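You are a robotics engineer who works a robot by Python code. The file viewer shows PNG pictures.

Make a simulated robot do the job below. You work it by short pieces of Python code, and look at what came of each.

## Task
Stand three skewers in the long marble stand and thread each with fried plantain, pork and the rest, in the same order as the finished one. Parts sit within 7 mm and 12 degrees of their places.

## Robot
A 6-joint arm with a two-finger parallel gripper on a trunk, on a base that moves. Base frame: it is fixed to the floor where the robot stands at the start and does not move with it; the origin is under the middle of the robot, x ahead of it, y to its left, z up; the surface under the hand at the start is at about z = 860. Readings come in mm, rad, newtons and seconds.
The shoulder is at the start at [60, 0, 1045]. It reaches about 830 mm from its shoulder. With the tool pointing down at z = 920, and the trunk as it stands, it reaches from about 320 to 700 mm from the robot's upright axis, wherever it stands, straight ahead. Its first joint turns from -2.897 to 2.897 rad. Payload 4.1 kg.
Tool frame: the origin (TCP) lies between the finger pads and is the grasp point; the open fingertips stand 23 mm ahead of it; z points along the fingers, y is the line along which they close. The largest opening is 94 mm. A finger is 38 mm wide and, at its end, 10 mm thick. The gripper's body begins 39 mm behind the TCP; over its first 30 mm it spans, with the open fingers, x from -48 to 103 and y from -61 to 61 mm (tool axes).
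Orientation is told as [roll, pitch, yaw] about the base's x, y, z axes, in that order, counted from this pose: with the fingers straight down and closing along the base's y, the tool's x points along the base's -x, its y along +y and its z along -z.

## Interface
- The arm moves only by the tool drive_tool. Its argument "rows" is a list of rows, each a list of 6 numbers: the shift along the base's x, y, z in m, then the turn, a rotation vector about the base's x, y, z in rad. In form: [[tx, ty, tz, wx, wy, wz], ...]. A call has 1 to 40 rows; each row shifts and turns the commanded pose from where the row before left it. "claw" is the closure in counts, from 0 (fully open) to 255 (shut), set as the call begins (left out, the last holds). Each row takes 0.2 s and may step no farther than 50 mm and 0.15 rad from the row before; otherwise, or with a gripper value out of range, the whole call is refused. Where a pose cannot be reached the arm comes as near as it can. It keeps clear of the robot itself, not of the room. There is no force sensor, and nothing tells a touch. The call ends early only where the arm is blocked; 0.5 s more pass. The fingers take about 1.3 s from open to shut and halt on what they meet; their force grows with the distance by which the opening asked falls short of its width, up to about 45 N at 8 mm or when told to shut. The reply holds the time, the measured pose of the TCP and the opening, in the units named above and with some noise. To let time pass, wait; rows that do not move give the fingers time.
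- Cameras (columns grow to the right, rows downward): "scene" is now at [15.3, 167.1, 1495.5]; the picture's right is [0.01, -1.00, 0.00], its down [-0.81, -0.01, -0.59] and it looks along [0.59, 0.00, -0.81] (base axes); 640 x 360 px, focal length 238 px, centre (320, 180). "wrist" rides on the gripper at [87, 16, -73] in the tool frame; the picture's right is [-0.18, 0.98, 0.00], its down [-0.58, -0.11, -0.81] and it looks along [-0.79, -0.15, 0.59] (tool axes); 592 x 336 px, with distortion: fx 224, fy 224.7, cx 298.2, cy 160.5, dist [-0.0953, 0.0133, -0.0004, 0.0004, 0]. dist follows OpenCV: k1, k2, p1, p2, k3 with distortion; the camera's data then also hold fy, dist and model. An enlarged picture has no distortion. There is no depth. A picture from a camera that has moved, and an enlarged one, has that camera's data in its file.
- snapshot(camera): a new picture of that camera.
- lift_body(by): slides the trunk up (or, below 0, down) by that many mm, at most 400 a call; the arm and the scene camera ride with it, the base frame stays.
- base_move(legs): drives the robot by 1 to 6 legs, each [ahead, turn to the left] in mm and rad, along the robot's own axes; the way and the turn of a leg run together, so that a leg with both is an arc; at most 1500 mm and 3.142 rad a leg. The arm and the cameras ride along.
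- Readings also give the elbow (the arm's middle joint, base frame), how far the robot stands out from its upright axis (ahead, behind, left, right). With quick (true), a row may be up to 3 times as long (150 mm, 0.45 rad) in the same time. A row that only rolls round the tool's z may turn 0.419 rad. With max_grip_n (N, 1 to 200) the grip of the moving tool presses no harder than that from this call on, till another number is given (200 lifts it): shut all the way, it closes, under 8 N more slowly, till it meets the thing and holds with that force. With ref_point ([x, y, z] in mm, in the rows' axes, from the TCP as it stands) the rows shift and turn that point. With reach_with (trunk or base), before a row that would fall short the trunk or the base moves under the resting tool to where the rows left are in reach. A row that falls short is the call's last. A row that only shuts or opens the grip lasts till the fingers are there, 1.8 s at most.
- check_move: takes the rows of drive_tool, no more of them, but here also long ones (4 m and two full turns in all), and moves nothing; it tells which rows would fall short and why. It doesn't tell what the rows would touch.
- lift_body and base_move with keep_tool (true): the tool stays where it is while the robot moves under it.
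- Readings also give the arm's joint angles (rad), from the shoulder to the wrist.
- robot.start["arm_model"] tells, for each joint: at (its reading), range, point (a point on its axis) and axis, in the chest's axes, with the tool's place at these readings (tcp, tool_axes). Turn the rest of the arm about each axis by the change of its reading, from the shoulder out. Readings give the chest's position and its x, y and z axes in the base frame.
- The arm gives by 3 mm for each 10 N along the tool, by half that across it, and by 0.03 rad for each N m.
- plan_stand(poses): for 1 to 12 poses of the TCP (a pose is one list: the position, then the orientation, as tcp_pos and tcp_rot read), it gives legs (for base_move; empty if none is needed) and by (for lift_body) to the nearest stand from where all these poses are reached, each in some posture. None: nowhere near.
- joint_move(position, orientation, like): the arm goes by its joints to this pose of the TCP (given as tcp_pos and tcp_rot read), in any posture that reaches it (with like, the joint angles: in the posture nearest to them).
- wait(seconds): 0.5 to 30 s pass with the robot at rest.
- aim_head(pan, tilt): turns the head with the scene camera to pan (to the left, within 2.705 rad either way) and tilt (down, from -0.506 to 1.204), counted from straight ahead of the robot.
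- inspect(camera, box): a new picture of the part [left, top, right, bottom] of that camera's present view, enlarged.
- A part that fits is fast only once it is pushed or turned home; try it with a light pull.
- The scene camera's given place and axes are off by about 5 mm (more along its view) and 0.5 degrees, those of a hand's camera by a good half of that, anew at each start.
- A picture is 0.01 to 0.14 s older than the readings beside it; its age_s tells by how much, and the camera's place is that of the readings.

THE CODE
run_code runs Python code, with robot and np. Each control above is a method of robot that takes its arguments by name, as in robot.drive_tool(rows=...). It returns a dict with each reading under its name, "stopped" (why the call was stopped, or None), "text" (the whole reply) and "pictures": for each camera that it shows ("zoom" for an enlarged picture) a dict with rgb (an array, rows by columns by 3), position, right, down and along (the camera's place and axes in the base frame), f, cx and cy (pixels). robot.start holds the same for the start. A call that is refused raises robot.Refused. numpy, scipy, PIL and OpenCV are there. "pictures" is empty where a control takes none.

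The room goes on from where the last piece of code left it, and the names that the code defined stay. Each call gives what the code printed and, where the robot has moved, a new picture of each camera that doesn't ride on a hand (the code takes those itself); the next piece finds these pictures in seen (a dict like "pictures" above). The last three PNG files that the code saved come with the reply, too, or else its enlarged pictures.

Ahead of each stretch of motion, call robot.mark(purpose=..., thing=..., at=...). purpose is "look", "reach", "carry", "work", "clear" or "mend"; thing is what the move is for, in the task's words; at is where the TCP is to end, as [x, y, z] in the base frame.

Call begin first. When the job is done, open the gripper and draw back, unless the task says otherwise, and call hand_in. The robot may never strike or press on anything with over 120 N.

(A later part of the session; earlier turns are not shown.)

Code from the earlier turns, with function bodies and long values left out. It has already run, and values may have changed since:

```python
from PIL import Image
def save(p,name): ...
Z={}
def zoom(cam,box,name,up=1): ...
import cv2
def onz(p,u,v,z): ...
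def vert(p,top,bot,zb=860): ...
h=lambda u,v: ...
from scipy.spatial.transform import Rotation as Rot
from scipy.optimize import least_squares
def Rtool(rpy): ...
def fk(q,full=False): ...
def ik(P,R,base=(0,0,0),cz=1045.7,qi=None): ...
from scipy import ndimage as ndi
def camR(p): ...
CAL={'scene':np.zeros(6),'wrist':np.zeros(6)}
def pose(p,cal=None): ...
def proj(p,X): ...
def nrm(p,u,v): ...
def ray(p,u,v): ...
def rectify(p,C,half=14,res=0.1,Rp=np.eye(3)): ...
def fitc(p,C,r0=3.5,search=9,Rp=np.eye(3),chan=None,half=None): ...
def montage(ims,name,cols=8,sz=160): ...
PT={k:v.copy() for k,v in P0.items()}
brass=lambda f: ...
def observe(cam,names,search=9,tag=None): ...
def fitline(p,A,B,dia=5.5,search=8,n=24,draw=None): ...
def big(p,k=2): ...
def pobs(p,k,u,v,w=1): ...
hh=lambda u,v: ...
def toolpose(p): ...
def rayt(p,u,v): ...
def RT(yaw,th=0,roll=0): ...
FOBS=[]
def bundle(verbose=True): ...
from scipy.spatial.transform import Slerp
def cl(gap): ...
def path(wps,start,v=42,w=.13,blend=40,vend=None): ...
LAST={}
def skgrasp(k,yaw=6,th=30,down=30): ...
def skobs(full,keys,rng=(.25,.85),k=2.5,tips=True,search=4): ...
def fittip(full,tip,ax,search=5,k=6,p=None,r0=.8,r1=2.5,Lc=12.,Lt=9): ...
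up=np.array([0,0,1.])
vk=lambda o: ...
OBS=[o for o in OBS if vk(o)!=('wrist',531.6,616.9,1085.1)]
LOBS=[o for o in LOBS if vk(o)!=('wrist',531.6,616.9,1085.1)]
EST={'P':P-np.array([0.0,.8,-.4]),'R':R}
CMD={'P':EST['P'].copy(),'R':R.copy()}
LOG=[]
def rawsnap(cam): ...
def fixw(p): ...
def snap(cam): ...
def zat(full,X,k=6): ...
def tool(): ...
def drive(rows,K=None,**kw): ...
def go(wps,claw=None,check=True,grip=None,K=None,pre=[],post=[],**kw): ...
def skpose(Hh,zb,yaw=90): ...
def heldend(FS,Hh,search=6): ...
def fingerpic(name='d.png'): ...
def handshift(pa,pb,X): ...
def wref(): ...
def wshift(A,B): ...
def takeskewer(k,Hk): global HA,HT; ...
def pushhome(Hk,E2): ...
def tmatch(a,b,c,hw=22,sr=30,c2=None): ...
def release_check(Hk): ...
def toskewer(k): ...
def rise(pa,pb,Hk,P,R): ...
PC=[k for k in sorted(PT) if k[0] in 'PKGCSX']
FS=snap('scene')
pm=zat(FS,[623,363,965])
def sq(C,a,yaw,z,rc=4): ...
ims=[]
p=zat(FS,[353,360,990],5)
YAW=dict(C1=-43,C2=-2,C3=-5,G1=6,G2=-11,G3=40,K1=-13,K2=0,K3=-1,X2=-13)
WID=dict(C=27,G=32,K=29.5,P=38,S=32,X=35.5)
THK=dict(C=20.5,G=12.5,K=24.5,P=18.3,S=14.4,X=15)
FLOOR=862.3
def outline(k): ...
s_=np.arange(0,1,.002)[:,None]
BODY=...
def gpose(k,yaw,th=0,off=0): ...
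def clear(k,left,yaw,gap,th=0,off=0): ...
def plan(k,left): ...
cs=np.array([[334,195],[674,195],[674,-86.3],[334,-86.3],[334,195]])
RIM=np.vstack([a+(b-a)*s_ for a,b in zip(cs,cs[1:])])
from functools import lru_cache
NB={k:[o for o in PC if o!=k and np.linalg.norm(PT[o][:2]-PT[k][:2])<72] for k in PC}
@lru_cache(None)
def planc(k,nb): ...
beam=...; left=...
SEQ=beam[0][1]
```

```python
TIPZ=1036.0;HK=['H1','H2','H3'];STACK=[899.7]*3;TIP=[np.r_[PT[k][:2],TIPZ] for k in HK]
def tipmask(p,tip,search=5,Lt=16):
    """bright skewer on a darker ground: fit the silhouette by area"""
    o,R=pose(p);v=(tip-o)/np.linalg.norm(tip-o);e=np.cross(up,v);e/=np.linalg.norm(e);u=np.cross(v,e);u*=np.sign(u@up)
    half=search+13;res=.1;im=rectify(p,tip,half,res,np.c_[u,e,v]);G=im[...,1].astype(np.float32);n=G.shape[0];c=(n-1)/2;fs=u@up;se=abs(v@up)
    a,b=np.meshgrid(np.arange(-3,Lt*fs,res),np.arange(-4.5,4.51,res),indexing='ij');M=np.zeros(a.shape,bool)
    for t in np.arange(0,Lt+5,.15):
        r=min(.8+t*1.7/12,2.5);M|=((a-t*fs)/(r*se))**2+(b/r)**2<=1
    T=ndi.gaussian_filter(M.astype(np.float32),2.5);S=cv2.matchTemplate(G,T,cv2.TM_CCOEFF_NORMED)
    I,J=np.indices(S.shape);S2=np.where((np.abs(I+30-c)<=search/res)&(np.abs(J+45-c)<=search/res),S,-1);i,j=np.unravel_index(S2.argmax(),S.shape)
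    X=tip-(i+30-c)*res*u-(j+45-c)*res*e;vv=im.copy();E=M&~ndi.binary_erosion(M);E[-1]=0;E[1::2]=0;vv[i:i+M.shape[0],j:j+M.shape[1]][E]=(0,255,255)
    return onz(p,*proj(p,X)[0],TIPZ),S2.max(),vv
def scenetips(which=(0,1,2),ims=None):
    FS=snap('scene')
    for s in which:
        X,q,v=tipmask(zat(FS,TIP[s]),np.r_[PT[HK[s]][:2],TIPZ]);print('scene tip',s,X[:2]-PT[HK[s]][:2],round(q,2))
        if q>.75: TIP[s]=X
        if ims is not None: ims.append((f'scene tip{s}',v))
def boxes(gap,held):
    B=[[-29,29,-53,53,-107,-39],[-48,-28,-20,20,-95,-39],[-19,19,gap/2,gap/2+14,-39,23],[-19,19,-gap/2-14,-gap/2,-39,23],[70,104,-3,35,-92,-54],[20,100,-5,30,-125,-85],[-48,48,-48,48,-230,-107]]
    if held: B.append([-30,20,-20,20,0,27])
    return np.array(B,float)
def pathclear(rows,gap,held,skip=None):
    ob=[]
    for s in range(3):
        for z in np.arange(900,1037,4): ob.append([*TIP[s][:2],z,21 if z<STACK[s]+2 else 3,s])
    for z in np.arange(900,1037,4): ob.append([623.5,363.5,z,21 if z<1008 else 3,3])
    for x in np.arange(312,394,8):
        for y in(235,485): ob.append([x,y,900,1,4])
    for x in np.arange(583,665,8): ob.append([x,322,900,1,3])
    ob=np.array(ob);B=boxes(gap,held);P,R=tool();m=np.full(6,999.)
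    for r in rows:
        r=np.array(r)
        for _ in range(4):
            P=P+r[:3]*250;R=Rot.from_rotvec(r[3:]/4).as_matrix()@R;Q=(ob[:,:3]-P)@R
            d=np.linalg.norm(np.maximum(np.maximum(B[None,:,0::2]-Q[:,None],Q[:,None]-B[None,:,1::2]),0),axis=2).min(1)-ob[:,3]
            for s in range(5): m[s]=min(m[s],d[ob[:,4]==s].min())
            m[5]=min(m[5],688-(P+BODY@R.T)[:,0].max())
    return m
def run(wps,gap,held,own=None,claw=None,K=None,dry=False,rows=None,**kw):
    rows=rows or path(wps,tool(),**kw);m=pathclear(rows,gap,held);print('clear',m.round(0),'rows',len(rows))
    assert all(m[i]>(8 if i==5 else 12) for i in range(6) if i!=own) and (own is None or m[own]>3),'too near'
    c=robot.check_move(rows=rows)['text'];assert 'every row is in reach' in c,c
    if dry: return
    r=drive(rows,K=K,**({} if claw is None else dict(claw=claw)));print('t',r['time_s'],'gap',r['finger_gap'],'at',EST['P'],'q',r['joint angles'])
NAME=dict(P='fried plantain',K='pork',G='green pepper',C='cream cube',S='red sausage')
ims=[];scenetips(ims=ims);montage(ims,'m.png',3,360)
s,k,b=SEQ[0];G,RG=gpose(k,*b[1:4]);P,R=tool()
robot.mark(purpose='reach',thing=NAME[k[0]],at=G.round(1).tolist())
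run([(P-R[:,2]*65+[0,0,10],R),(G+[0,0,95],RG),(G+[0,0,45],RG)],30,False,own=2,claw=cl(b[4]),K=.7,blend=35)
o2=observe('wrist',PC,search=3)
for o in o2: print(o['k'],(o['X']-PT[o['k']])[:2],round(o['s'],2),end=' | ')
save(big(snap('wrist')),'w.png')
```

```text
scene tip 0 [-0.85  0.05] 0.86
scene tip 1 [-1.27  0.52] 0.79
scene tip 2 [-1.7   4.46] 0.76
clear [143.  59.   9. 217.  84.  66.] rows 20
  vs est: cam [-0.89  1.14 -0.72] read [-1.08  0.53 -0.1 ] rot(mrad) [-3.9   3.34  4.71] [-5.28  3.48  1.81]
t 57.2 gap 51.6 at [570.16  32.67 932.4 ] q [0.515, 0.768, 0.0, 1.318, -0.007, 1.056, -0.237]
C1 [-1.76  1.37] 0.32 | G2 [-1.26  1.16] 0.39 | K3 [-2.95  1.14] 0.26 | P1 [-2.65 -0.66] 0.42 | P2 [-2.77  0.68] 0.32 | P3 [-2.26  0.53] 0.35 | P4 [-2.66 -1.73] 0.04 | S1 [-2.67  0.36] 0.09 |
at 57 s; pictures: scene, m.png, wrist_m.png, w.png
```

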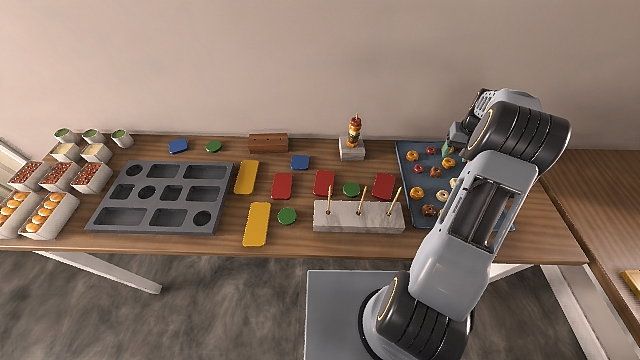

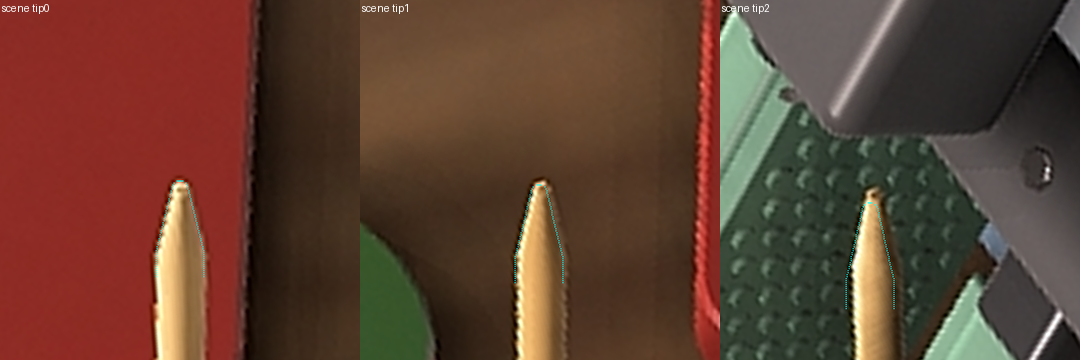

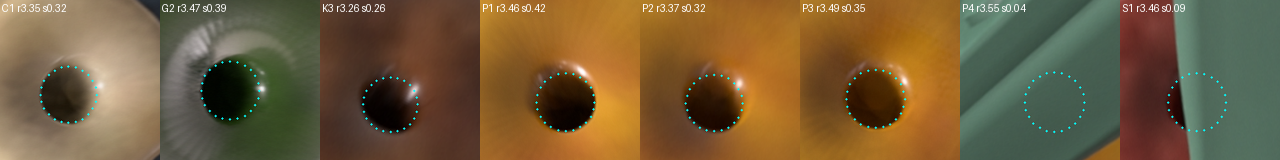

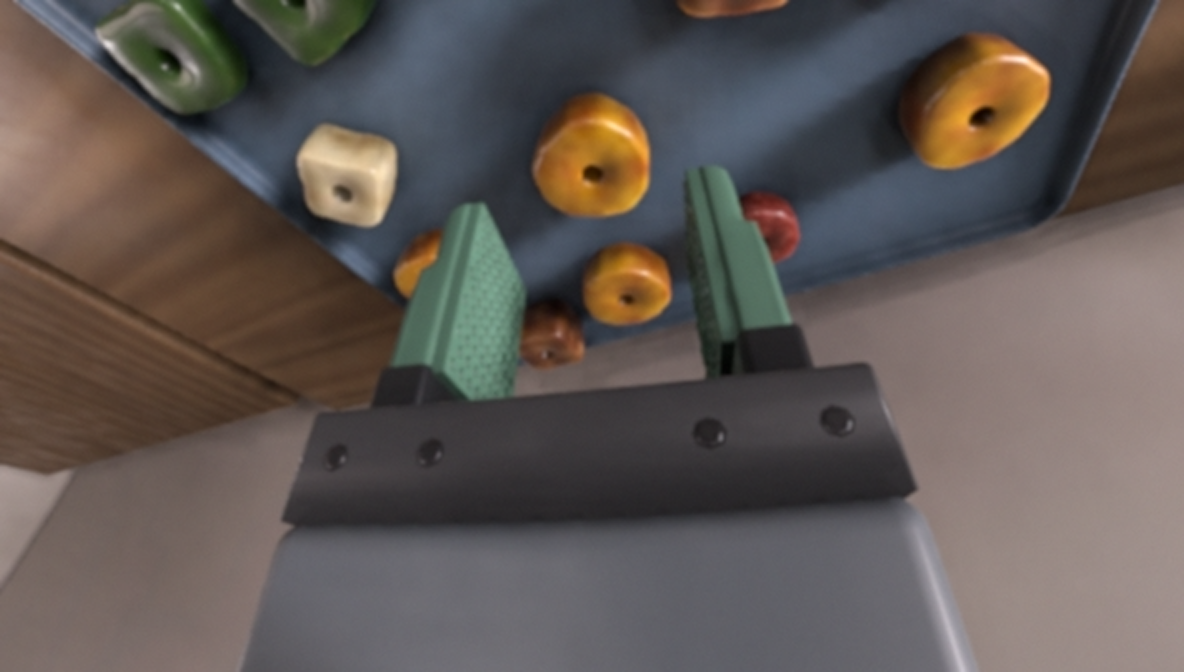

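```python
def bundle(verbose=''):
    used={o['k'] for o in OBS}|{'b'+l['k'] for l in LOBS}|{'t'+l['k'] for l in LOBS}
    ks=sorted(used);ix={k:i for i,k in enumerate(ks)};X0=np.array([PT[k] for k in ks])
    vs=sorted({vk(o) for o in OBS+LOBS if o['cam']=='wrist'});vi={v:i for i,v in enumerate(vs)};nv=len(vs)
    def pack(L,fix=False): return np.array([camR(o) for o in L]),np.array([o['position'] for o in L],float),np.array([o['cam']=='wrist' for o in L]).astype(int),np.array([nv if fix else vi.get(vk(o),nv) for o in L])
    po=pack(OBS);No=np.array([o['n'] for o in OBS]);Io=np.array([ix[o['k']] for o in OBS]);Wo=np.array([o.get('w',1) for o in OBS]);pl=pack(LOBS);pf=pack(FOBS,True)
    nn=np.array([np.cross(np.r_[l['ns'][0],1],np.r_[l['ns'][1],1]) for l in LOBS]);nn/=np.linalg.norm(nn,axis=1)[:,None];Nf=np.array([o['n'] for o in FOBS])
    ib=[ix['b'+l['k']] for l in LOBS];it=[ix['t'+l['k']] for l in LOBS];ibb=[ix[k] for k in ks if k[0]=='b']
    def tocam(X,pk,cal,V):
        R,P,C,I=pk;D=X-P-V[I,:3];D=D-np.cross(V[I,3:]*1e-3,D)
        Y=np.einsum('nij,ni->nj',R,D)-cal[C,:3];D=Rot.from_rotvec(cal[:,3:]).as_matrix();return np.einsum('nij,ni->nj',D[C],Y)
    def res(x,split=False):
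        cal=x[:12].reshape(2,6)*[1,1,1,1e-3,1e-3,1e-3];fg=x[12:15];V=np.vstack([x[15:15+6*nv].reshape(-1,6),np.zeros(6)]);X=x[15+6*nv:].reshape(-1,3)
        Y=tocam(X[Io],po,cal,V);e=(Y[:,:2]-No*Y[:,2:])/np.sqrt(1+(No**2).sum(1))[:,None]
        r1=e*Wo[:,None]/np.hypot(.12,.0002*np.linalg.norm(Y,axis=1))[:,None]
        a=tocam(X[ib],pl,cal,V);b=tocam(X[it],pl,cal,V);el=np.c_[((a*.8+b*.2)*nn).sum(1),((a*.15+b*.85)*nn).sum(1)]
        F=np.array([o['T'][0]+o['T'][1]@[o['sx']*fg[0],o['sy']*(o['gap']/2+fg[1]),fg[2]] for o in FOBS]);Y=tocam(F,pf,cal,V);ef=(Y[:,:2]-Nf*Y[:,2:])
        pr=np.r_[x[:3]/4,x[3:6]/7,x[6:9]/2.2,x[9:12]/4,(fg-[18.3,.5,22.3])/[.7,.6,.7],(X[ibb,2]-900)*10,((X-X0)/50).ravel(),(V[:-1]/[.7,.7,.7,1.2,1.2,1.2]).ravel()]
        if split: return e,el,ef
        return np.r_[r1.ravel(),el.ravel()/.2,ef.ravel()/.3,pr]
    x0=np.r_[(np.array([CAL['scene'],CAL['wrist']])*[1,1,1,1e3,1e3,1e3]).ravel(),18.3,.5,22.3,np.zeros(6*nv),X0.ravel()]
    s=least_squares(res,x0,loss='soft_l1',f_scale=2);x=s.x;sd=np.sqrt(np.diag(np.linalg.inv(s.jac.T@s.jac)))
    CAL['scene']=x[:6]*[1,1,1,1e-3,1e-3,1e-3];CAL['wrist']=x[6:12]*[1,1,1,1e-3,1e-3,1e-3]
    for k in ks: PT[k]=x[15+6*nv:].reshape(-1,3)[ix[k]].copy()
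    e,el,ef=res(x,True);en=np.linalg.norm(e,axis=1)
    print('cal',x[:12],'\nsd ',sd[:12],'fg',x[12:15]);print('rms',np.sqrt((en**2).mean()),'worst',[(OBS[i]['k'],OBS[i]['view'],float(round(en[i],2))) for i in np.argsort(-en)[:4]],'lines',np.abs(el).max(),'fing',np.abs(ef).max())
    VO={v:x[15+6*i:21+6*i] for v,i in vi.items()}
    for v in vs: print(np.array(v[1:]),VO[v])
    for k in ks:
        if k[0] in verbose: print(k,PT[k],sd[15+6*nv:].reshape(-1,3)[ix[k]])
    return VO
OBS+=[o for o in o2 if o['s']>.2]
VO=bundle('HPKGCSt')
```

```text
cal [-0.78  1.56 -4.42 -3.68  5.89 -6.56  0.52 -0.67 -1.71  0.65  2.94  3.81] 
sd  [0.68 1.55 1.06 2.2  0.8  0.24 0.27 0.62 0.97 2.21 1.41 0.88] fg [18.44  0.82 21.99]
rms 0.10415188808586359 worst [('P4', 5, 0.43), ('S1', 6, 0.29), ('K3', 5, 0.25), ('tC', -1, 0.23)] lines 0.1042162423793056 fing 0.05768108391216842
[ 301.8  111.4 1198.5] [ 0.24  0.24 -0.07 -0.01  0.06  0.18]
[ 323.   413.7 1197.8] [ 0.06 -0.03  0.14  0.26 -0.09 -0.02]
[ 490.7   70.3 1005.5] [ 0.58 -0.05  0.42 -0.02 -0.24  0.02]
[ 500.8  612.7 1086.3] [ 0.15 -0.31 -0.23  0.68  0.14 -0.3 ]
[ 531.3  616.6 1029.7] [-1.09  0.09 -0.32 -0.59  0.02  0.23]
C1 [536.41 -47.29 883.76] [1.05 0.5  0.97]
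C2 [484.81  34.46 884.  ] [1.06 0.47 1.03]
C3 [425.82 -72.05 883.97] [1.06 0.55 1.11]
G1 [486.9  -14.36 876.12] [1.07 0.5  1.04]
G2 [479.54 -63.03 875.93] [1.04 0.48 0.97]
G3 [377.47 -38.95 875.77] [1.03 0.49 1.05]
H1 [351.52 445.3  901.45] [0.99 0.44 1.1 ]
H2 [351.79 360.33 901.2 ] [0.99 0.44 1.09]
H3 [352.02 275.37 901.22] [0.99 0.44 1.08]
K1 [524.83  89.01 888.14] [1.03 0.45 0.92]
K2 [380.01 147.17 888.16] [0.99 0.46 0.97]
K3 [649.77 -31.51 887.92] [1.31 0.67 1.16]
P1 [597.99 150.57 881.85] [1.05 0.47 0.91]
P2 [633.68  17.44 882.06] [1.32 0.58 1.18]
P3 [569.1   32.36 882.08] [1.1  0.48 1.05]
P4 [591.48 -50.97 882.32] [1.42 0.66 1.4 ]
P5 [441.78 167.62 882.08] [1.   0.44 0.93]
P6 [367.91  99.9  881.74] [1.   0.47 1.  ]
S1 [628.04  77.13 878.17] [1.12 0.51 1.  ]
S2 [541.83 139.25 878.06] [1.03 0.45 0.9 ]
S3 [440.89  21.83 877.99] [1.03 0.47 1.01]
tA [ 627.71  701.5  1036.59] [0.96 0.53 0.86]
tB [ 639.59  657.36 1036.6 ] [0.98 0.46 0.88]
tC [ 642.98  612.5  1036.74] [0.97 0.42 0.88]
tM [ 622.48  363.65 1036.25] [1.23 0.46 0.97]
at 57 s; pictures: none, as the robot has not moved
```

```python
EST['P']=EST['P']+[.58,-.05,.42];FLOOR=864.0;TIPZ=1036.5;STACK=[901.3]*3
def hole(X,search=3,nrmR=np.eye(3)):
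    FW=snap('wrist');p=zat(FW,X);Xh,r,q,v=fitc(p,X,3.5,search,Rp=nrmR);return Xh,r,q,v,p
def grip(k,N=10):
    global HOLE,HUP
    P,R=tool();ims=[]
    X,r,q,v,p=hole(PT[k],4);ims.append((f'before r{r:.2f} s{q:.2f}',v));print('hole before',R.T@(X-P),'vs map',X-PT[k])
    o,d=ray(p,*proj(p,X)[0]);dz=(o+d*((PT[k]-o)@d))[2]-PT[k][2];zt=PT[k][2]+dz*.8
    rr=drive([[0]*6],claw=255,max_grip_n=N,K=.15);P2,R2=tool()
    X,r,q,v,p=hole(np.r_[X[:2],zt]+P2-P,4);ims.append((f'held r{r:.2f} s{q:.2f}',v))
    HOLE=R2.T@(X-P2);HUP=R2.T@up;print('gap',rr['finger_gap'],'t',rr['time_s'],'hole held',HOLE)
    w=zat(snap('wrist'),X,2.2);ims.append(('',w['rgb'][:,128:464]));return ims
run([(gpose(k,*b[1:4]))],b[4],False,v=22,K=.3)
ims=grip(k);scenetips(ims=ims);montage(ims,'m.png',3,360)
```

```text
clear [355. 278. 208. 233. 170.  66.] rows 4
  vs est: cam [-0.34  0.33 -0.21] read [ 0.   -0.06  0.  ] rot(mrad) [ 4.01  3.29 -1.63] [ 3.94  3.08 -3.21]
t 58.4 gap 51.6 at [569.    32.46 889.54] q [0.518, 0.834, 0.0, 1.339, 0.003, 0.972, -0.237]
hole before [ 0.37 -0.36  7.46] vs map [-0.57 -0.14  0.  ]
  vs est: cam [-0.23  0.22 -0.33] read [ 0.1  -0.26 -0.14] rot(mrad) [ 1.76  1.84 -0.66] [ 2.13  1.6  -2.47]
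gap 34.8 t 60.4 hole held [-0.22 -0.13  7.64]
scene tip 0 [ 0.48 -0.13] 0.87
scene tip 1 [ 0.47 -0.15] 0.82
scene tip 2 [0.55 2.69] 0.89
at 60 s; pictures: scene, m.png
```

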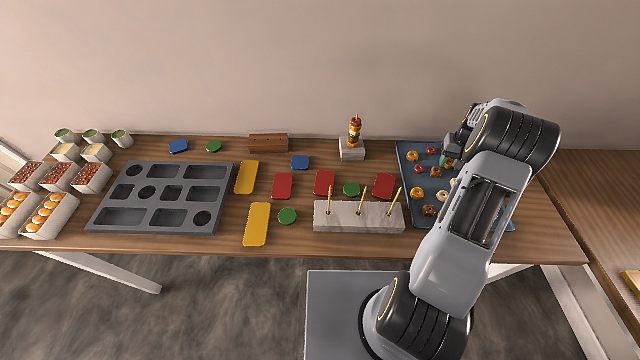

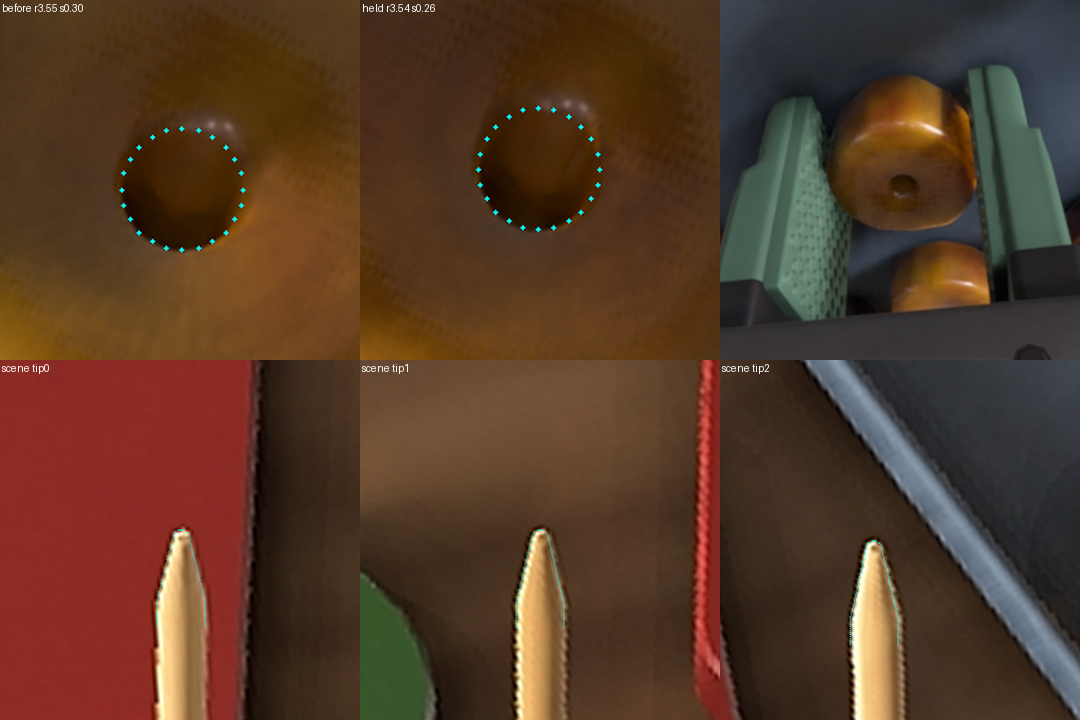

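```python
TIPZ=1037.0
for s_i in range(3): TIP[s_i][2]=TIPZ;TIP[s_i][0]-=.33
THK=dict(C=20.,G=12.,K=24.,P=18.,S=14.,X=15)
def carry(s,k,yaw,hov=32,dry=False):
    P,R=tool();y0=np.degrees(np.arctan2(-R[0,1],R[1,1]));Rz=Rot.from_euler('z',yaw-y0,degrees=True).as_matrix()
    R1=Rz@R;R1=Rot.align_vectors([up],[R1@HUP])[0].as_matrix()@R1
    Ph=TIP[s]+[0,0,hov+THK[k[0]]]-R1@HOLE
    robot.mark(purpose='carry',thing=NAME[k[0]],at=(Ph-[0,0,hov+58]).round(1).tolist())
    lift=P+[0,0,60]+(np.array([-14,0,0]) if P[0]>615 else 0)
    for f,dz,dx in[(f,dz,dx) for dz in(0,8) for dx in(0,30,60) for f in(1,.8,.65,.5,.35,.2,.1)]:
        wps=[(lift,R)]
        if f<1: wps.append((np.r_[lift[:2]+(Ph-lift)[:2]*f+[dx,0],Ph[2]+dz-4],Slerp([0,1],Rot.from_matrix([R,R1]))(min(1,f+.25)).as_matrix()))
        wps+=[(Ph+[0,0,13],R1),(Ph,R1)];rows=path(wps,(P,R),blend=50,vend=.2);m=pathclear(rows,LAST['r']['finger_gap'],True)
        if m[:5].min()>22: break
    run(None,LAST['r']['finger_gap'],True,rows=rows,K=.7,dry=dry)
def aim(s,k):
    global HOLE
    P,R=tool();ims=[];X,r,q,v,p=hole(P+R@HOLE,2.5);ims.append((f'hole r{r:.2f} s{q:.2f}',v));print('hole moved in hand',R.T@(X-P)-HOLE);HOLE=R.T@(X-P)
    FW=snap('wrist');p=zat(FW,TIP[s]-[0,0,4]);ob,v=fittip(FW,TIP[s],up,4,p=p);ims.append(('wrist tip',v));Tw=onz(p,*proj(p,ob['X'])[0],TIPZ)
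    Tm,qm,v=tipmask(p,TIP[s],4);ims.append((f'mask {qm:.2f}',v))
    w=zat(FW,P+R@[0,0,28],2);ims.append(('',w['rgb'][:,128:464]))
    FS=snap('scene');p=zat(FS,TIP[s]+[0,0,20]);ims.append(('scene',p['rgb'][:,140:500]))
    print('tip: wrist-scene',(Tw-TIP[s])[:2],'mask-scene',(Tm-TIP[s])[:2],'| hole-tip(wrist)',(X-Tw)[:2])
    montage(ims,'m.png',5,256);return X,Tw,Tm
carry(s,k,-15);Xh,Tw,Tm=aim(s,k)
```

```text
clear [ 29.  28.  41. 142. 118.  67.] rows 17
  vs est: cam [-1.66  0.34  0.15] read [-0.6  -1.04 -0.34] rot(mrad) [-1.74  0.54 -1.01] [-1.68  0.04 -4.2 ]
t 64.1 gap 34.6 at [ 350.34  445.58 1094.74] q [-0.485, -0.19, 0.0, 2.128, 0.002, 1.208, 0.768]
hole moved in hand [-0.01  0.06 -0.  ]
tip: wrist-scene [-0.29  1.21] mask-scene [-0.4   1.41] | hole-tip(wrist) [-0.85 -0.92]
at 64 s; pictures: scene, m.png
```

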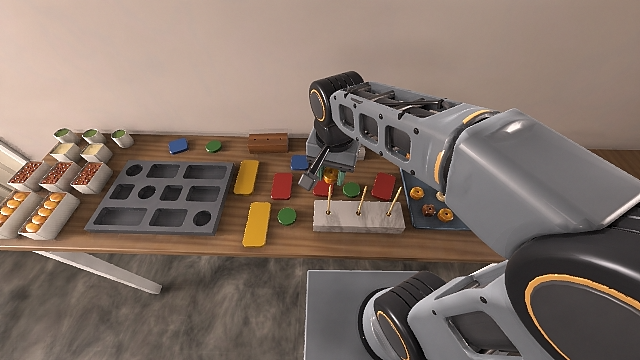

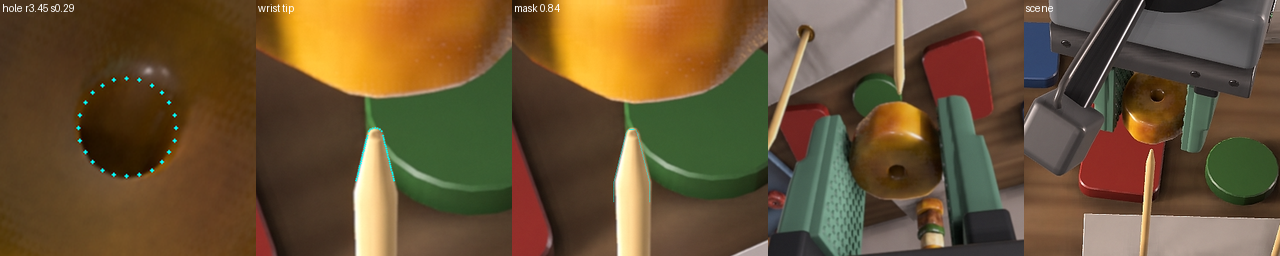

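```python
FS=snap('scene');p=zat(FS,Xh);Xs,r,q,v=fitc(p,Xh,3.5,3);Ts,qt,v2=tipmask(p,TIP[s],3);print('scene: hole-tip',(Xs-Ts)[:2],r,q,qt)
dw=(Tw-Xh)[:2];ds=(Ts-Xs)[:2];assert np.linalg.norm(dw-ds)<1.5
dl=(dw+ds)/2;P,R=tool()
robot.mark(purpose='work',thing=NAME[k[0]],at=(P+np.r_[dl,-90]).round(1).tolist())
go([(P+np.r_[dl,-15],R),(P+np.r_[dl,-58],R)],v=18,blend=6,K=.2)
def look(name='m.png'):
    P,R=tool();w=zat(snap('wrist'),P+R@[0,0,10],2);p=zat(snap('scene'),np.r_[P[:2],975],5)
    Image.fromarray(np.hstack([cv2.resize(w['rgb'],(634,360)),p['rgb']])).save(name)
look()
```

```text
scene: hole-tip [-0.97 -0.75] 3.569688319689214 0.35394408431275887 0.89517975
  vs est: cam [ 0.65 -1.27  0.26] read [ 0.65 -2.21  1.06] rot(mrad) [ 2.26 -0.02 -1.2 ] [ 1.02 -0.76 -3.2 ]
t=65.6 rows=6 at [ 351.38  446.16 1036.8 ] gap 34.6 chest z 1044.5
at 66 s; pictures: scene, m.png
```

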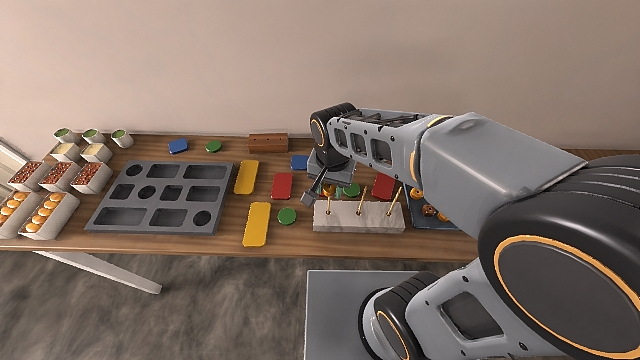

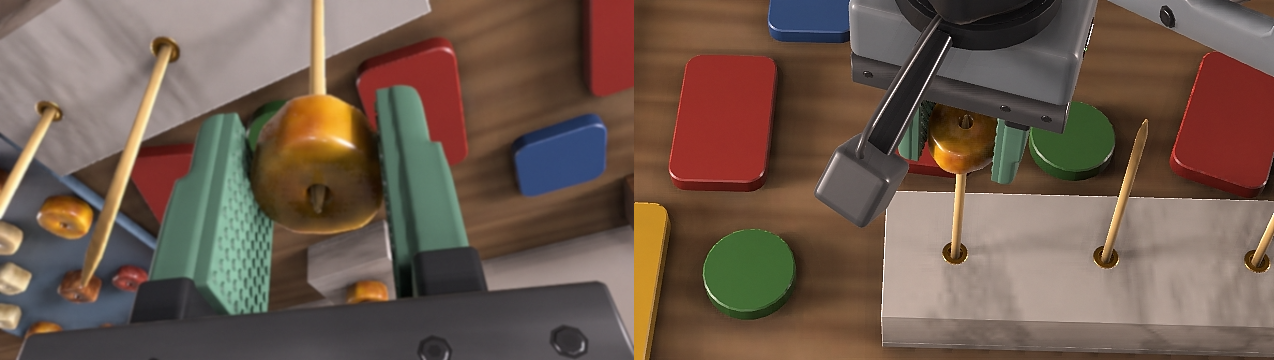

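```python
P,R=tool();go([(np.r_[P[:2],TIPZ-33],R)],v=20,K=.1)
robot.mark(purpose='clear',thing=NAME[k[0]],at=[round(P[0],1),round(P[1],1),1075])
r=drive([[0]*6],claw=cl(44),K=.1);print(r['finger_gap'],r['time_s']);look()
```

```text
vs est: cam [ 0.32 -0.65 -0.09] read [ 0.42 -0.76 -0.6 ] rot(mrad) [ 0.7   1.59 -0.47] [ 0.35 -0.75 -2.84]
t=66.8 rows=4 at [ 351.41  446.1  1003.99] gap 34.6 chest z 1044.5
  vs est: cam [ 0.29 -0.48 -0.17] read [ 0.29 -0.6  -0.69] rot(mrad) [ 0.47  1.34 -0.28] [ 0.24 -0.99 -2.77]
43.6 67.5
at 68 s; pictures: scene, m.png
```

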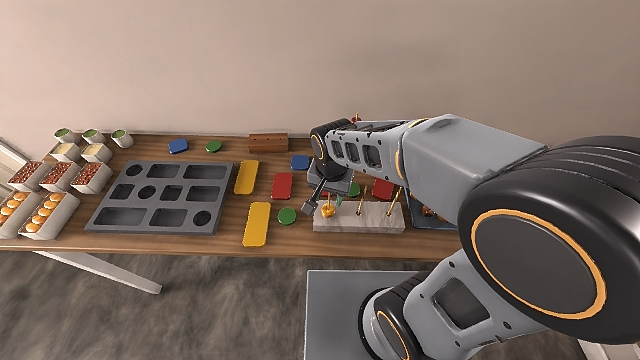

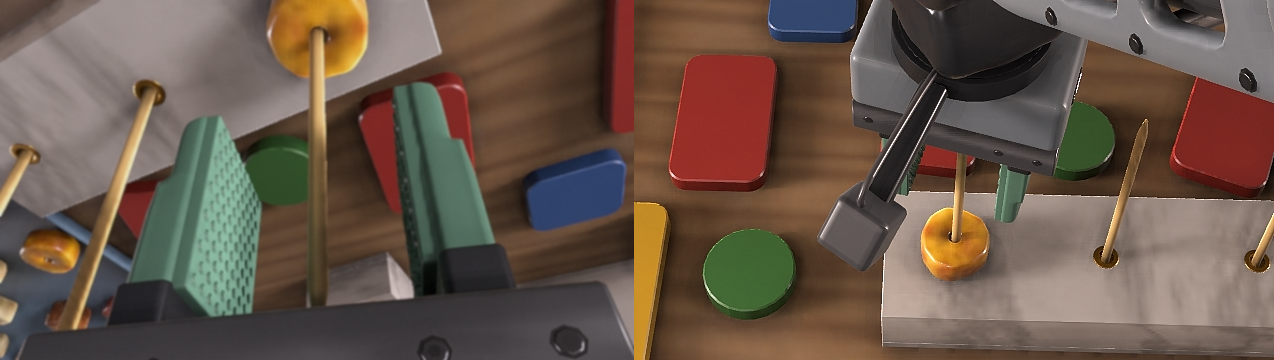

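```python
def reach(i,own,stop=0,dry=False):
    s,k,b=SEQ[i];G,RG=gpose(k,*b[1:4]);P,R=tool();gap=b[4]
    robot.mark(purpose='reach',thing=NAME[k[0]],at=G.round(1).tolist())
    U=np.r_[P[:2],1092];A=G+[0,0,72]+(np.array([-8,0,0]) if G[0]>615 else 0);g0=LAST['r']['finger_gap']
    for f,dx in[(f,dx) for dx in(0,30,60) for f in(0,.2,.35,.5,.65,.8,.9,.97)]:
        wps=[(U,R)]
        if f>0: wps.append((np.r_[U[:2]+(A-U)[:2]*f+[dx,0],1084],Slerp([0,1],Rot.from_matrix([R,RG]))(min(1,f+.1)).as_matrix()))
        wps+=[(A,RG),(G+[0,0,stop],RG)] if not stop else [(A+[0,0,10],RG),(G+[0,0,stop],RG)]
        rows=path(wps,(P,R),blend=45,vend=.2);m=pathclear(rows,max(gap,g0),False)
        if all(m[j]>17 for j in range(5) if j!=own) and m[own]>min(9,min(gap,g0)/2-6): break
    run(None,max(gap,g0),False,own=own,rows=rows,claw=cl(gap),K=.7,dry=dry)
    return s,k,b
STACK[0]+=18
s,k,b=reach(1,0);ims=grip(k);scenetips([s],ims=ims);montage(ims,'m.png',4,300)
```

```text
clear [  8.  28.  27. 185.  43. 201.] rows 20
  vs est: cam [ 1.15 -0.23 -0.83] read [ 1.69  0.53 -2.2 ] rot(mrad) [-5.56 -7.19  3.96] [-5.   -5.    1.81]
t 71.9 gap 43.6 at [380.82 147.   889.02] q [0.489, 0.291, 0.0, 2.3, -0.003, 0.543, 1.1]
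hole before [ 0.21 -1.1   0.85] vs map [-0.29  0.04  0.  ]
  vs est: cam [0.59 0.18 0.31] read [-0.42 -0.3  -0.22] rot(mrad) [ 1.72  0.46 -1.43] [ 0.57  2.18 -2.16]
gap 28.1 t 73.5 hole held [1.03 0.15 0.84]
scene tip 0 [0.37 0.08] 0.87
at 74 s; pictures: scene, m.png
```

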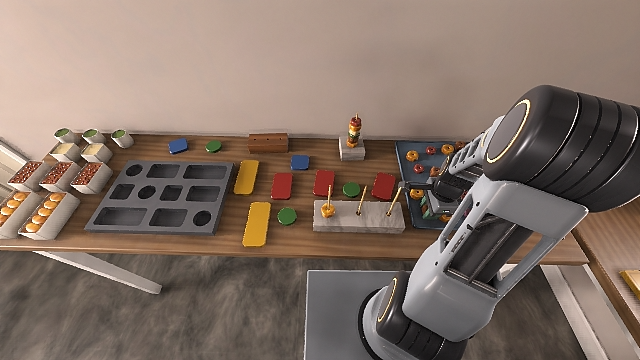

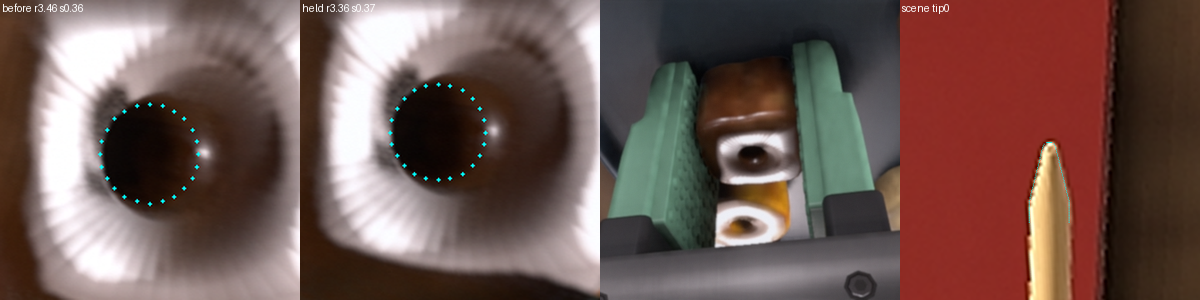

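```python
def aim(s,k):
    global HOLE
    P,R=tool();ims=[];X,r,q,v,p=hole(P+R@HOLE,2.5);ims.append((f'hole r{r:.2f} s{q:.2f}',v));mv=R.T@(X-P)-HOLE;print('hole moved in hand',mv);HOLE=R.T@(X-P)
    FW=snap('wrist');p=zat(FW,TIP[s]-[0,0,4]);ob,v=fittip(FW,TIP[s],up,4,p=p);ims.append(('wrist tip',v));Tw=onz(p,*proj(p,ob['X'])[0],TIPZ)
    Tm,qm,v=tipmask(p,TIP[s],4);ims.append((f'mask {qm:.2f}',v))
    w=zat(FW,P+R@[0,0,28],2);ims.append(('',w['rgb'][:,128:464]))
    FS=snap('scene');p=zat(FS,TIP[s]+[0,0,20]);ims.append(('scene',p['rgb'][:,140:500]))
    Xs,rs,qs,v=fitc(p,X,3.5,3);ims.append((f'scene hole r{rs:.2f} s{qs:.2f}',v))
    D=dict(edge=(Tw-X)[:2],mask=(Tm-X)[:2],map=(TIP[s]-X)[:2],scene=(TIP[s]-Xs)[:2])
    print('move by:',D,'q',round(q,2),round(qm,2),round(qs,2),'r',round(r,2),round(rs,2))
    montage(ims,'m.png',6,213)
    c=[D['edge']] if np.linalg.norm(D['edge']-D['map'])<2.2 else []
    if qm>.7 and np.linalg.norm(D['mask']-D['map'])<2.2: c.append(D['mask'])
    ok=len(c)==2 and np.linalg.norm(c[0]-c[1])<.9 and q>.2 and 3.2<r<3.8 and np.linalg.norm(mv)<1.2
    dw=np.mean(c,0) if c else D['map']
    if qs>.28 and 3.3<rs<3.75 and np.linalg.norm(D['scene']-dw)<1.6: dl=(dw+D['scene'])/2;ok=ok or len(c)>0
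    else: dl=.8*dw+.2*D['map']
    print('dl',dl,'ok',ok);return dl,ok
def thread(s,k,dl):
    P,R=tool();h_=(P+R@HOLE)[2]-P[2];axs=(TIP[s]-np.r_[PT[HK[s]][:2],885]);axs/=axs[2]
    zpalm=TIPZ-33 if abs(HUP[0])<.05 else TIPZ-26
    zs=STACK[s]+THK[k[0]]+1.2-h_;z=max(zpalm,zs);E=np.r_[P[:2]+dl+axs[:2]*(z+h_-TIPZ)*.5,z]
    robot.mark(purpose='work',thing=NAME[k[0]],at=E.round(1).tolist())
    go([(P+np.r_[dl,-14],R),(P+np.r_[dl,-45],R),(E,R)],v=20,blend=6,K=.15)
    P,R=tool();L_=LOG[-1];lag=(L_['cam']+L_['read'])[2]/2+CMD['P'][2]-P[2];w0=zat(snap('wrist'),P+R@[0,0,10],2)
    print('lag',round(lag,1),'fall',round(P[2]+h_-THK[k[0]]-STACK[s],1))
    if lag>2: look();raise RuntimeError('held up')
    robot.mark(purpose='clear',thing=NAME[k[0]],at=[round(P[0],1),round(P[1],1),1090])
    r=drive([[0]*6],claw=cl(LAST['r']['finger_gap']+10),K=.1);STACK[s]+=THK[k[0]]
    w=zat(snap('wrist'),P+R@[0,0,22],2);p=zat(snap('scene'),np.r_[P[:2],960],5)
    Image.fromarray(np.hstack([cv2.resize(w0['rgb'],(634,360))[:,137:497],cv2.resize(w['rgb'],(634,360))[:,137:497],p['rgb'][:,40:600]])).save('t.png')
carry(s,k,-67);dl,ok=aim(s,k)
```

```text
clear [ 28.  34.  25. 187.  46. 254.] rows 15
  vs est: cam [ 0.72 -1.04  0.44] read [-2.15 -0.77 -1.15] rot(mrad) [-4.57  7.5  -0.01] [-4.44  5.81 -0.64]
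t 76.8 gap 28.1 at [ 352.65  443.65 1094.16] q [-0.485, -0.185, 0.0, 2.126, -0.007, 1.203, 1.677]
hole moved in hand [-0.07  0.03  0.  ]
move by: {'edge': array([-0.4 ,  0.55]), 'mask': array([-0.44,  1.18]), 'map': array([-0.56,  0.78]), 'scene': array([-3.37,  1.81])} q 0.42 0.96 0.05 r 3.36 3.51
dl [-0.45  0.85] ok True
at 77 s; pictures: scene, m.png
```

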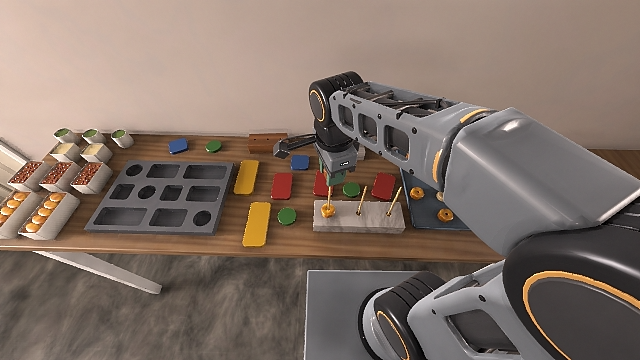

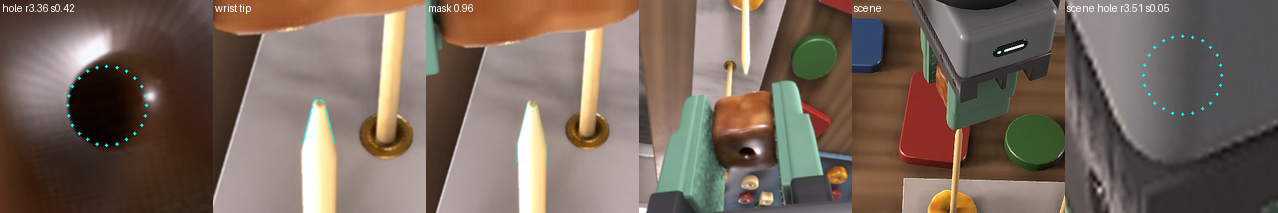

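```python
thread(s,k,dl)
s,k,b=reach(2,0);ims=grip(k);scenetips([s],ims=ims);montage(ims,'m.png',4,300)
```

```text
vs est: cam [ 1.28 -0.02 -0.74] read [-0.67 -0.08 -0.6 ] rot(mrad) [ 2.2  -3.02 -1.63] [ 1.44 -2.22 -1.61]
t=78.6 rows=7 at [ 352.36  444.48 1003.89] gap 28.1 chest z 1044.5
lag -0.6 fall 59.7
  vs est: cam [ 1.09  0.07 -0.83] read [-0.86  0.02 -0.59] rot(mrad) [ 1.6  -2.26 -1.23] [ 0.17  0.3  -1.26]
clear [  8.  29.  27. 200.  84. 198.] rows 22
  vs est: cam [ 0.18  0.27 -0.22] read [-1.67 -0.35  0.  ] rot(mrad) [ 3.69  0.91 -5.79] [ 4.99  0.26 -4.34]
t 84.3 gap 45.9 at [377.6  -38.76 889.44] q [0.874, 0.55, 0.0, 1.861, 0.005, 0.735, 0.019]
hole before [-1.48 -0.23 13.67] vs map [ 0.89 -1.04  0.  ]
  vs est: cam [-0.04 -0.01  0.23] read [-1.9  -0.64  0.46] rot(mrad) [ 0.1  -0.05  0.06] [ 1.3  -0.66  1.45]
gap 30.5 t 85.9 hole held [-0.76 -0.23 13.14]
scene tip 0 [ 0.12 -0.01] 0.86
at 86 s; pictures: scene, t.png, m.png
```

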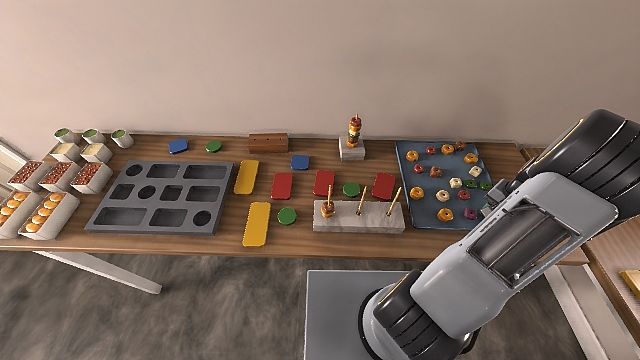

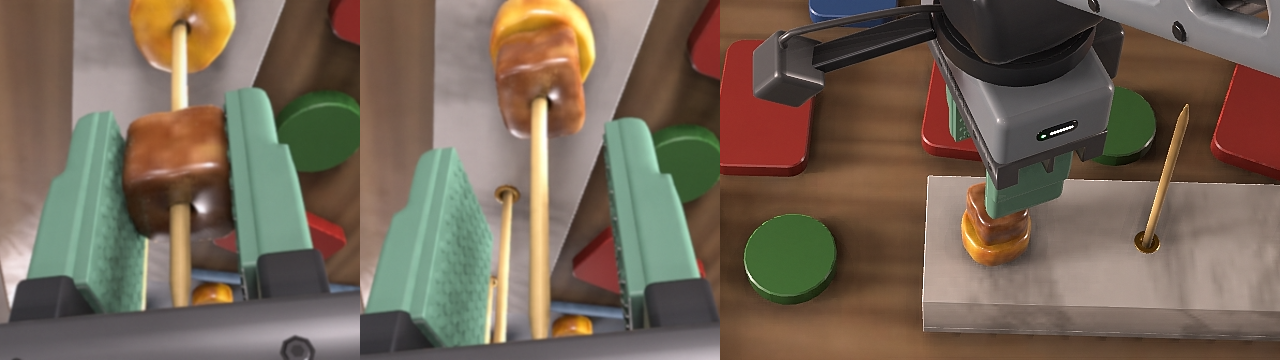

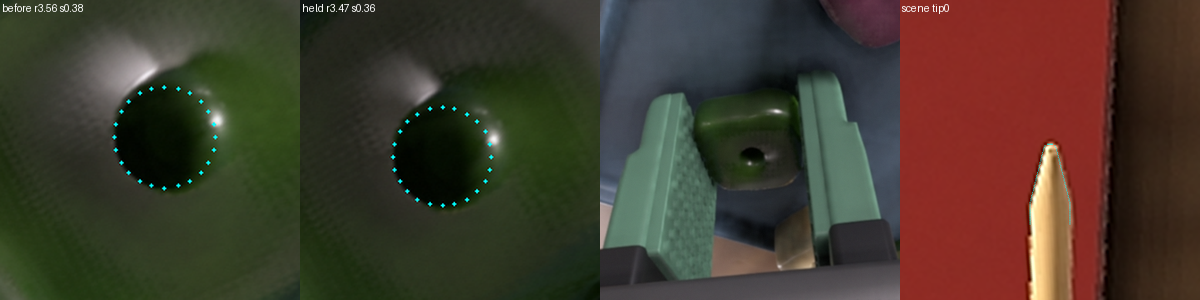

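```python
def settle(i):
    """from just above a piece: centre on it by the wrist camera and go down"""
    s,k,b=SEQ[i];G,RG=gpose(k,*b[1:4]);X,r,q,v,p=hole(PT[k],4);e=X-PT[k];print('seen vs map',e,round(q,2),round(r,2));assert q>.2 and np.linalg.norm(e)<3.2
    f=RG[:,0]*[1,1,0];f/=np.linalg.norm(f);e=e-.5*f*(e@f)
    run([(G+e,RG)],b[4],False,v=18,K=.15)
def step(i,yaw,stop=0):
    s,k,b=SEQ[i];carry(s,k,yaw);dl,ok=aim(s,k);assert ok
    thread(s,k,dl);nxt(i+1,s,stop)
def nxt(i,own,stop=0):
    s,k,b=reach(i,own,stop)
    if stop: settle(i)
    ims=grip(k);scenetips([s],ims=ims);montage(ims,'g.png',4,260)
step(2,-56,stop=36)
```

```text
clear [ 28.  34.  28. 223. 142. 251.] rows 18
  vs est: cam [-1.34  0.16 -0.29] read [-1.21  0.8  -0.84] rot(mrad) [-0.3   1.39  1.02] [-0.45 -1.89  0.38]
t 89.9 gap 30.5 at [ 350.47  446.11 1093.94] q [-0.49, -0.188, 0.0, 2.129, 0.003, 1.199, 1.484]
hole moved in hand [ 0.   -0.03  0.  ]
move by: {'edge': array([0.85, 0.57]), 'mask': array([1.06, 0.21]), 'map': array([ 0.98, -0.09]), 'scene': array([1.96, 1.24])} q 0.39 0.84 0.18 r 3.43 3.28
dl [0.96 0.29] ok True
  vs est: cam [ 1.26 -0.89  0.68] read [ 1.29 -0.71 -0.9 ] rot(mrad) [ 1.72 -1.98  0.75] [ 1.24 -3.55  0.35]
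t=91.7 rows=7 at [ 351.6   446.27 1004.1 ] gap 30.5 chest z 1044.5
lag -0.2 fall 35.7
  vs est: cam [ 1.06 -0.67  0.39] read [ 1.1  -0.47 -1.2 ] rot(mrad) [ 1.21 -1.47  0.54] [ 0.85 -3.1   0.18]
clear [  8.  29.  46. 159.  84.  50.] rows 22
  vs est: cam [ 0.12 -0.13  0.59] read [0.59 0.29 0.6 ] rot(mrad) [-2.4  -5.97  3.31] [-2.61 -5.76  5.5 ]
t 97.3 gap 38.4 at [536.49 -47.38 926.01] q [0.67, 0.824, 0.0, 1.237, 0.003, 1.073, 0.094]
seen vs map [-0.55  0.14  0.  ] 0.34 3.36
clear [397. 320. 247. 293. 211.  94.] rows 4
  vs est: cam [-0.41  0.32  1.29] read [-0.34  0.21  0.4 ] rot(mrad) [-1.41  4.07  2.39] [-1.52  2.78  2.49]
t 98.6 gap 38.4 at [535.98 -47.26 889.79] q [0.67, 0.883, 0.0, 1.25, -0.003, 1.012, 0.098]
hole before [-0.37  0.24  6.03] vs map [-0.   -0.06  0.  ]
  vs est: cam [ 0.45 -0.4   0.62] read [-0.28  0.16  0.11] rot(mrad) [ 5.09  5.85 -2.37] [ 5.78  4.93 -4.05]
gap 26.5 t 100.1 hole held [-0.49 -0.34  6.01]
scene tip 0 [ 0.12 -0.01] 0.87
at 100 s; pictures: scene, m.png, t.png, g.png
```

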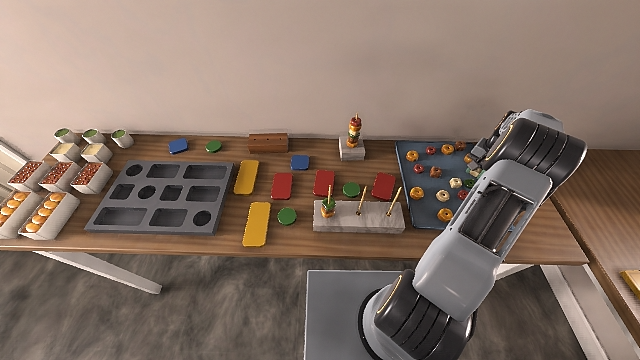

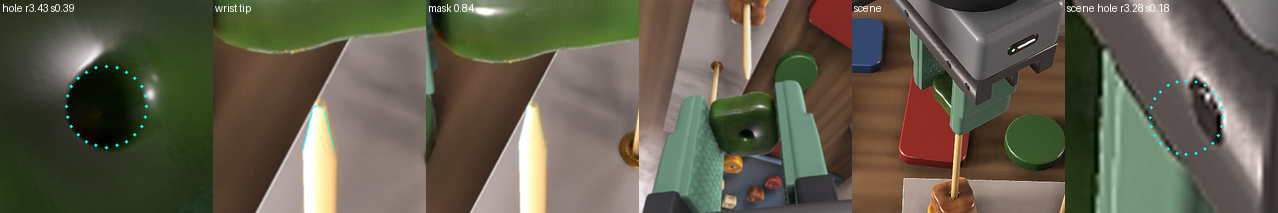

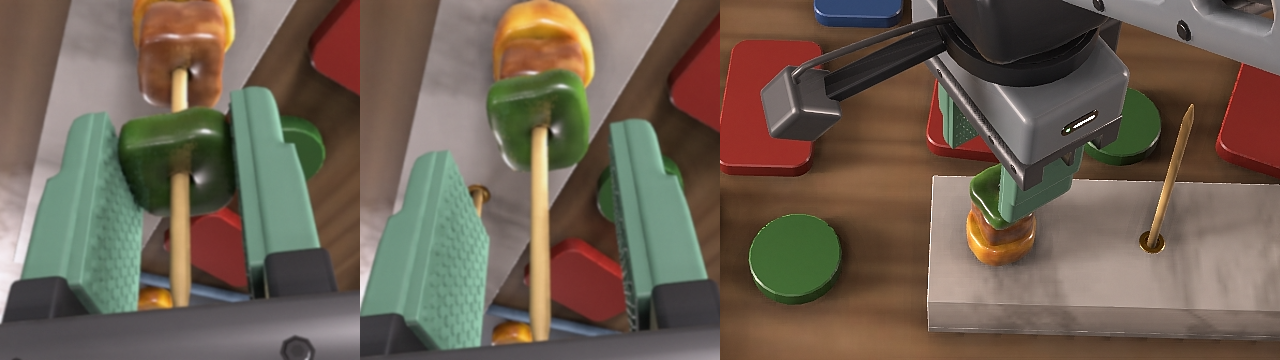

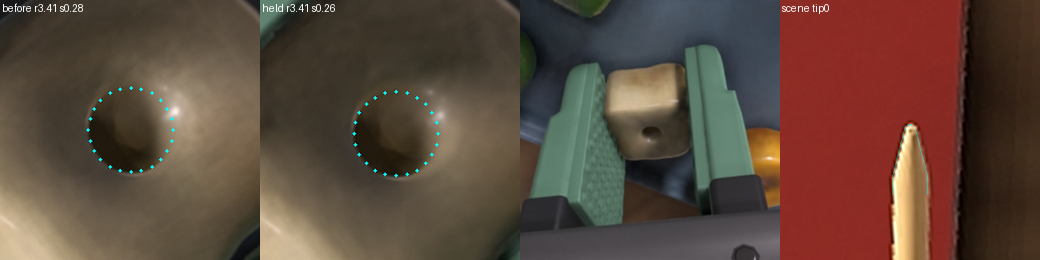

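```python
step(3,-39)
```

```text
clear [ 29.  26.  25. 171. 118.  94.] rows 18
  vs est: cam [ 0.73  1.5  -0.82] read [-0.88  1.04 -1.62] rot(mrad) [ 0.38  3.67 -6.07] [-0.48  2.71 -5.31]
t 104.1 gap 26.4 at [ 351.99  446.9  1094.44] q [-0.49, -0.183, 0.0, 2.124, 0.003, 1.204, 1.194]
hole moved in hand [ 0.08 -0.07  0.  ]
move by: {'edge': array([ 0.81, -1.4 ]), 'mask': array([ 0.62, -1.01]), 'map': array([-0.38, -1.04]), 'scene': array([ 1.35, -0.78])} q 0.28 0.94 0.16 r 3.41 3.48
dl [ 0.5  -1.17] ok True
  vs est: cam [-0.41  1.49 -0.55] read [-1.38 -0.54 -1.5 ] rot(mrad) [ 2.82 -0.93  1.18] [ 0.69 -2.22  0.75]
t=105.8 rows=7 at [ 352.41  445.96 1003.92] gap 26.4 chest z 1044.5
lag -0.9 fall 22.6
  vs est: cam [-0.34  1.47 -0.55] read [-1.31 -0.56 -1.52] rot(mrad) [ 2.12 -0.83  1.  ] [ 0.06 -2.01  0.48]
clear [  5.  27.  27. 196.  84. 217.] rows 19
  vs est: cam [-0.25 -1.03 -0.91] read [ 0.09 -1.7  -1.8 ] rot(mrad) [4.03 0.16 7.84] [2.08 0.83 5.27]
t 110.8 gap 52.4 at [367.73  99.18 888.97] q [0.632, 0.325, 0.0, 2.246, 0.003, 0.574, -0.536]
hole before [-0.18  1.16  7.23] vs map [0.09 0.45 0.  ]
  vs est: cam [-0.17 -0.13 -0.66] read [ 0.17 -0.78 -1.57] rot(mrad) [-0.25 -0.04 -0.02] [-1.96  0.66 -2.57]
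gap 35.7 t 112.4 hole held [-0.72 -1.15  7.23]
scene tip 0 [ 0.24 -0.01] 0.86
at 112 s; pictures: scene, m.png, t.png, g.png
```

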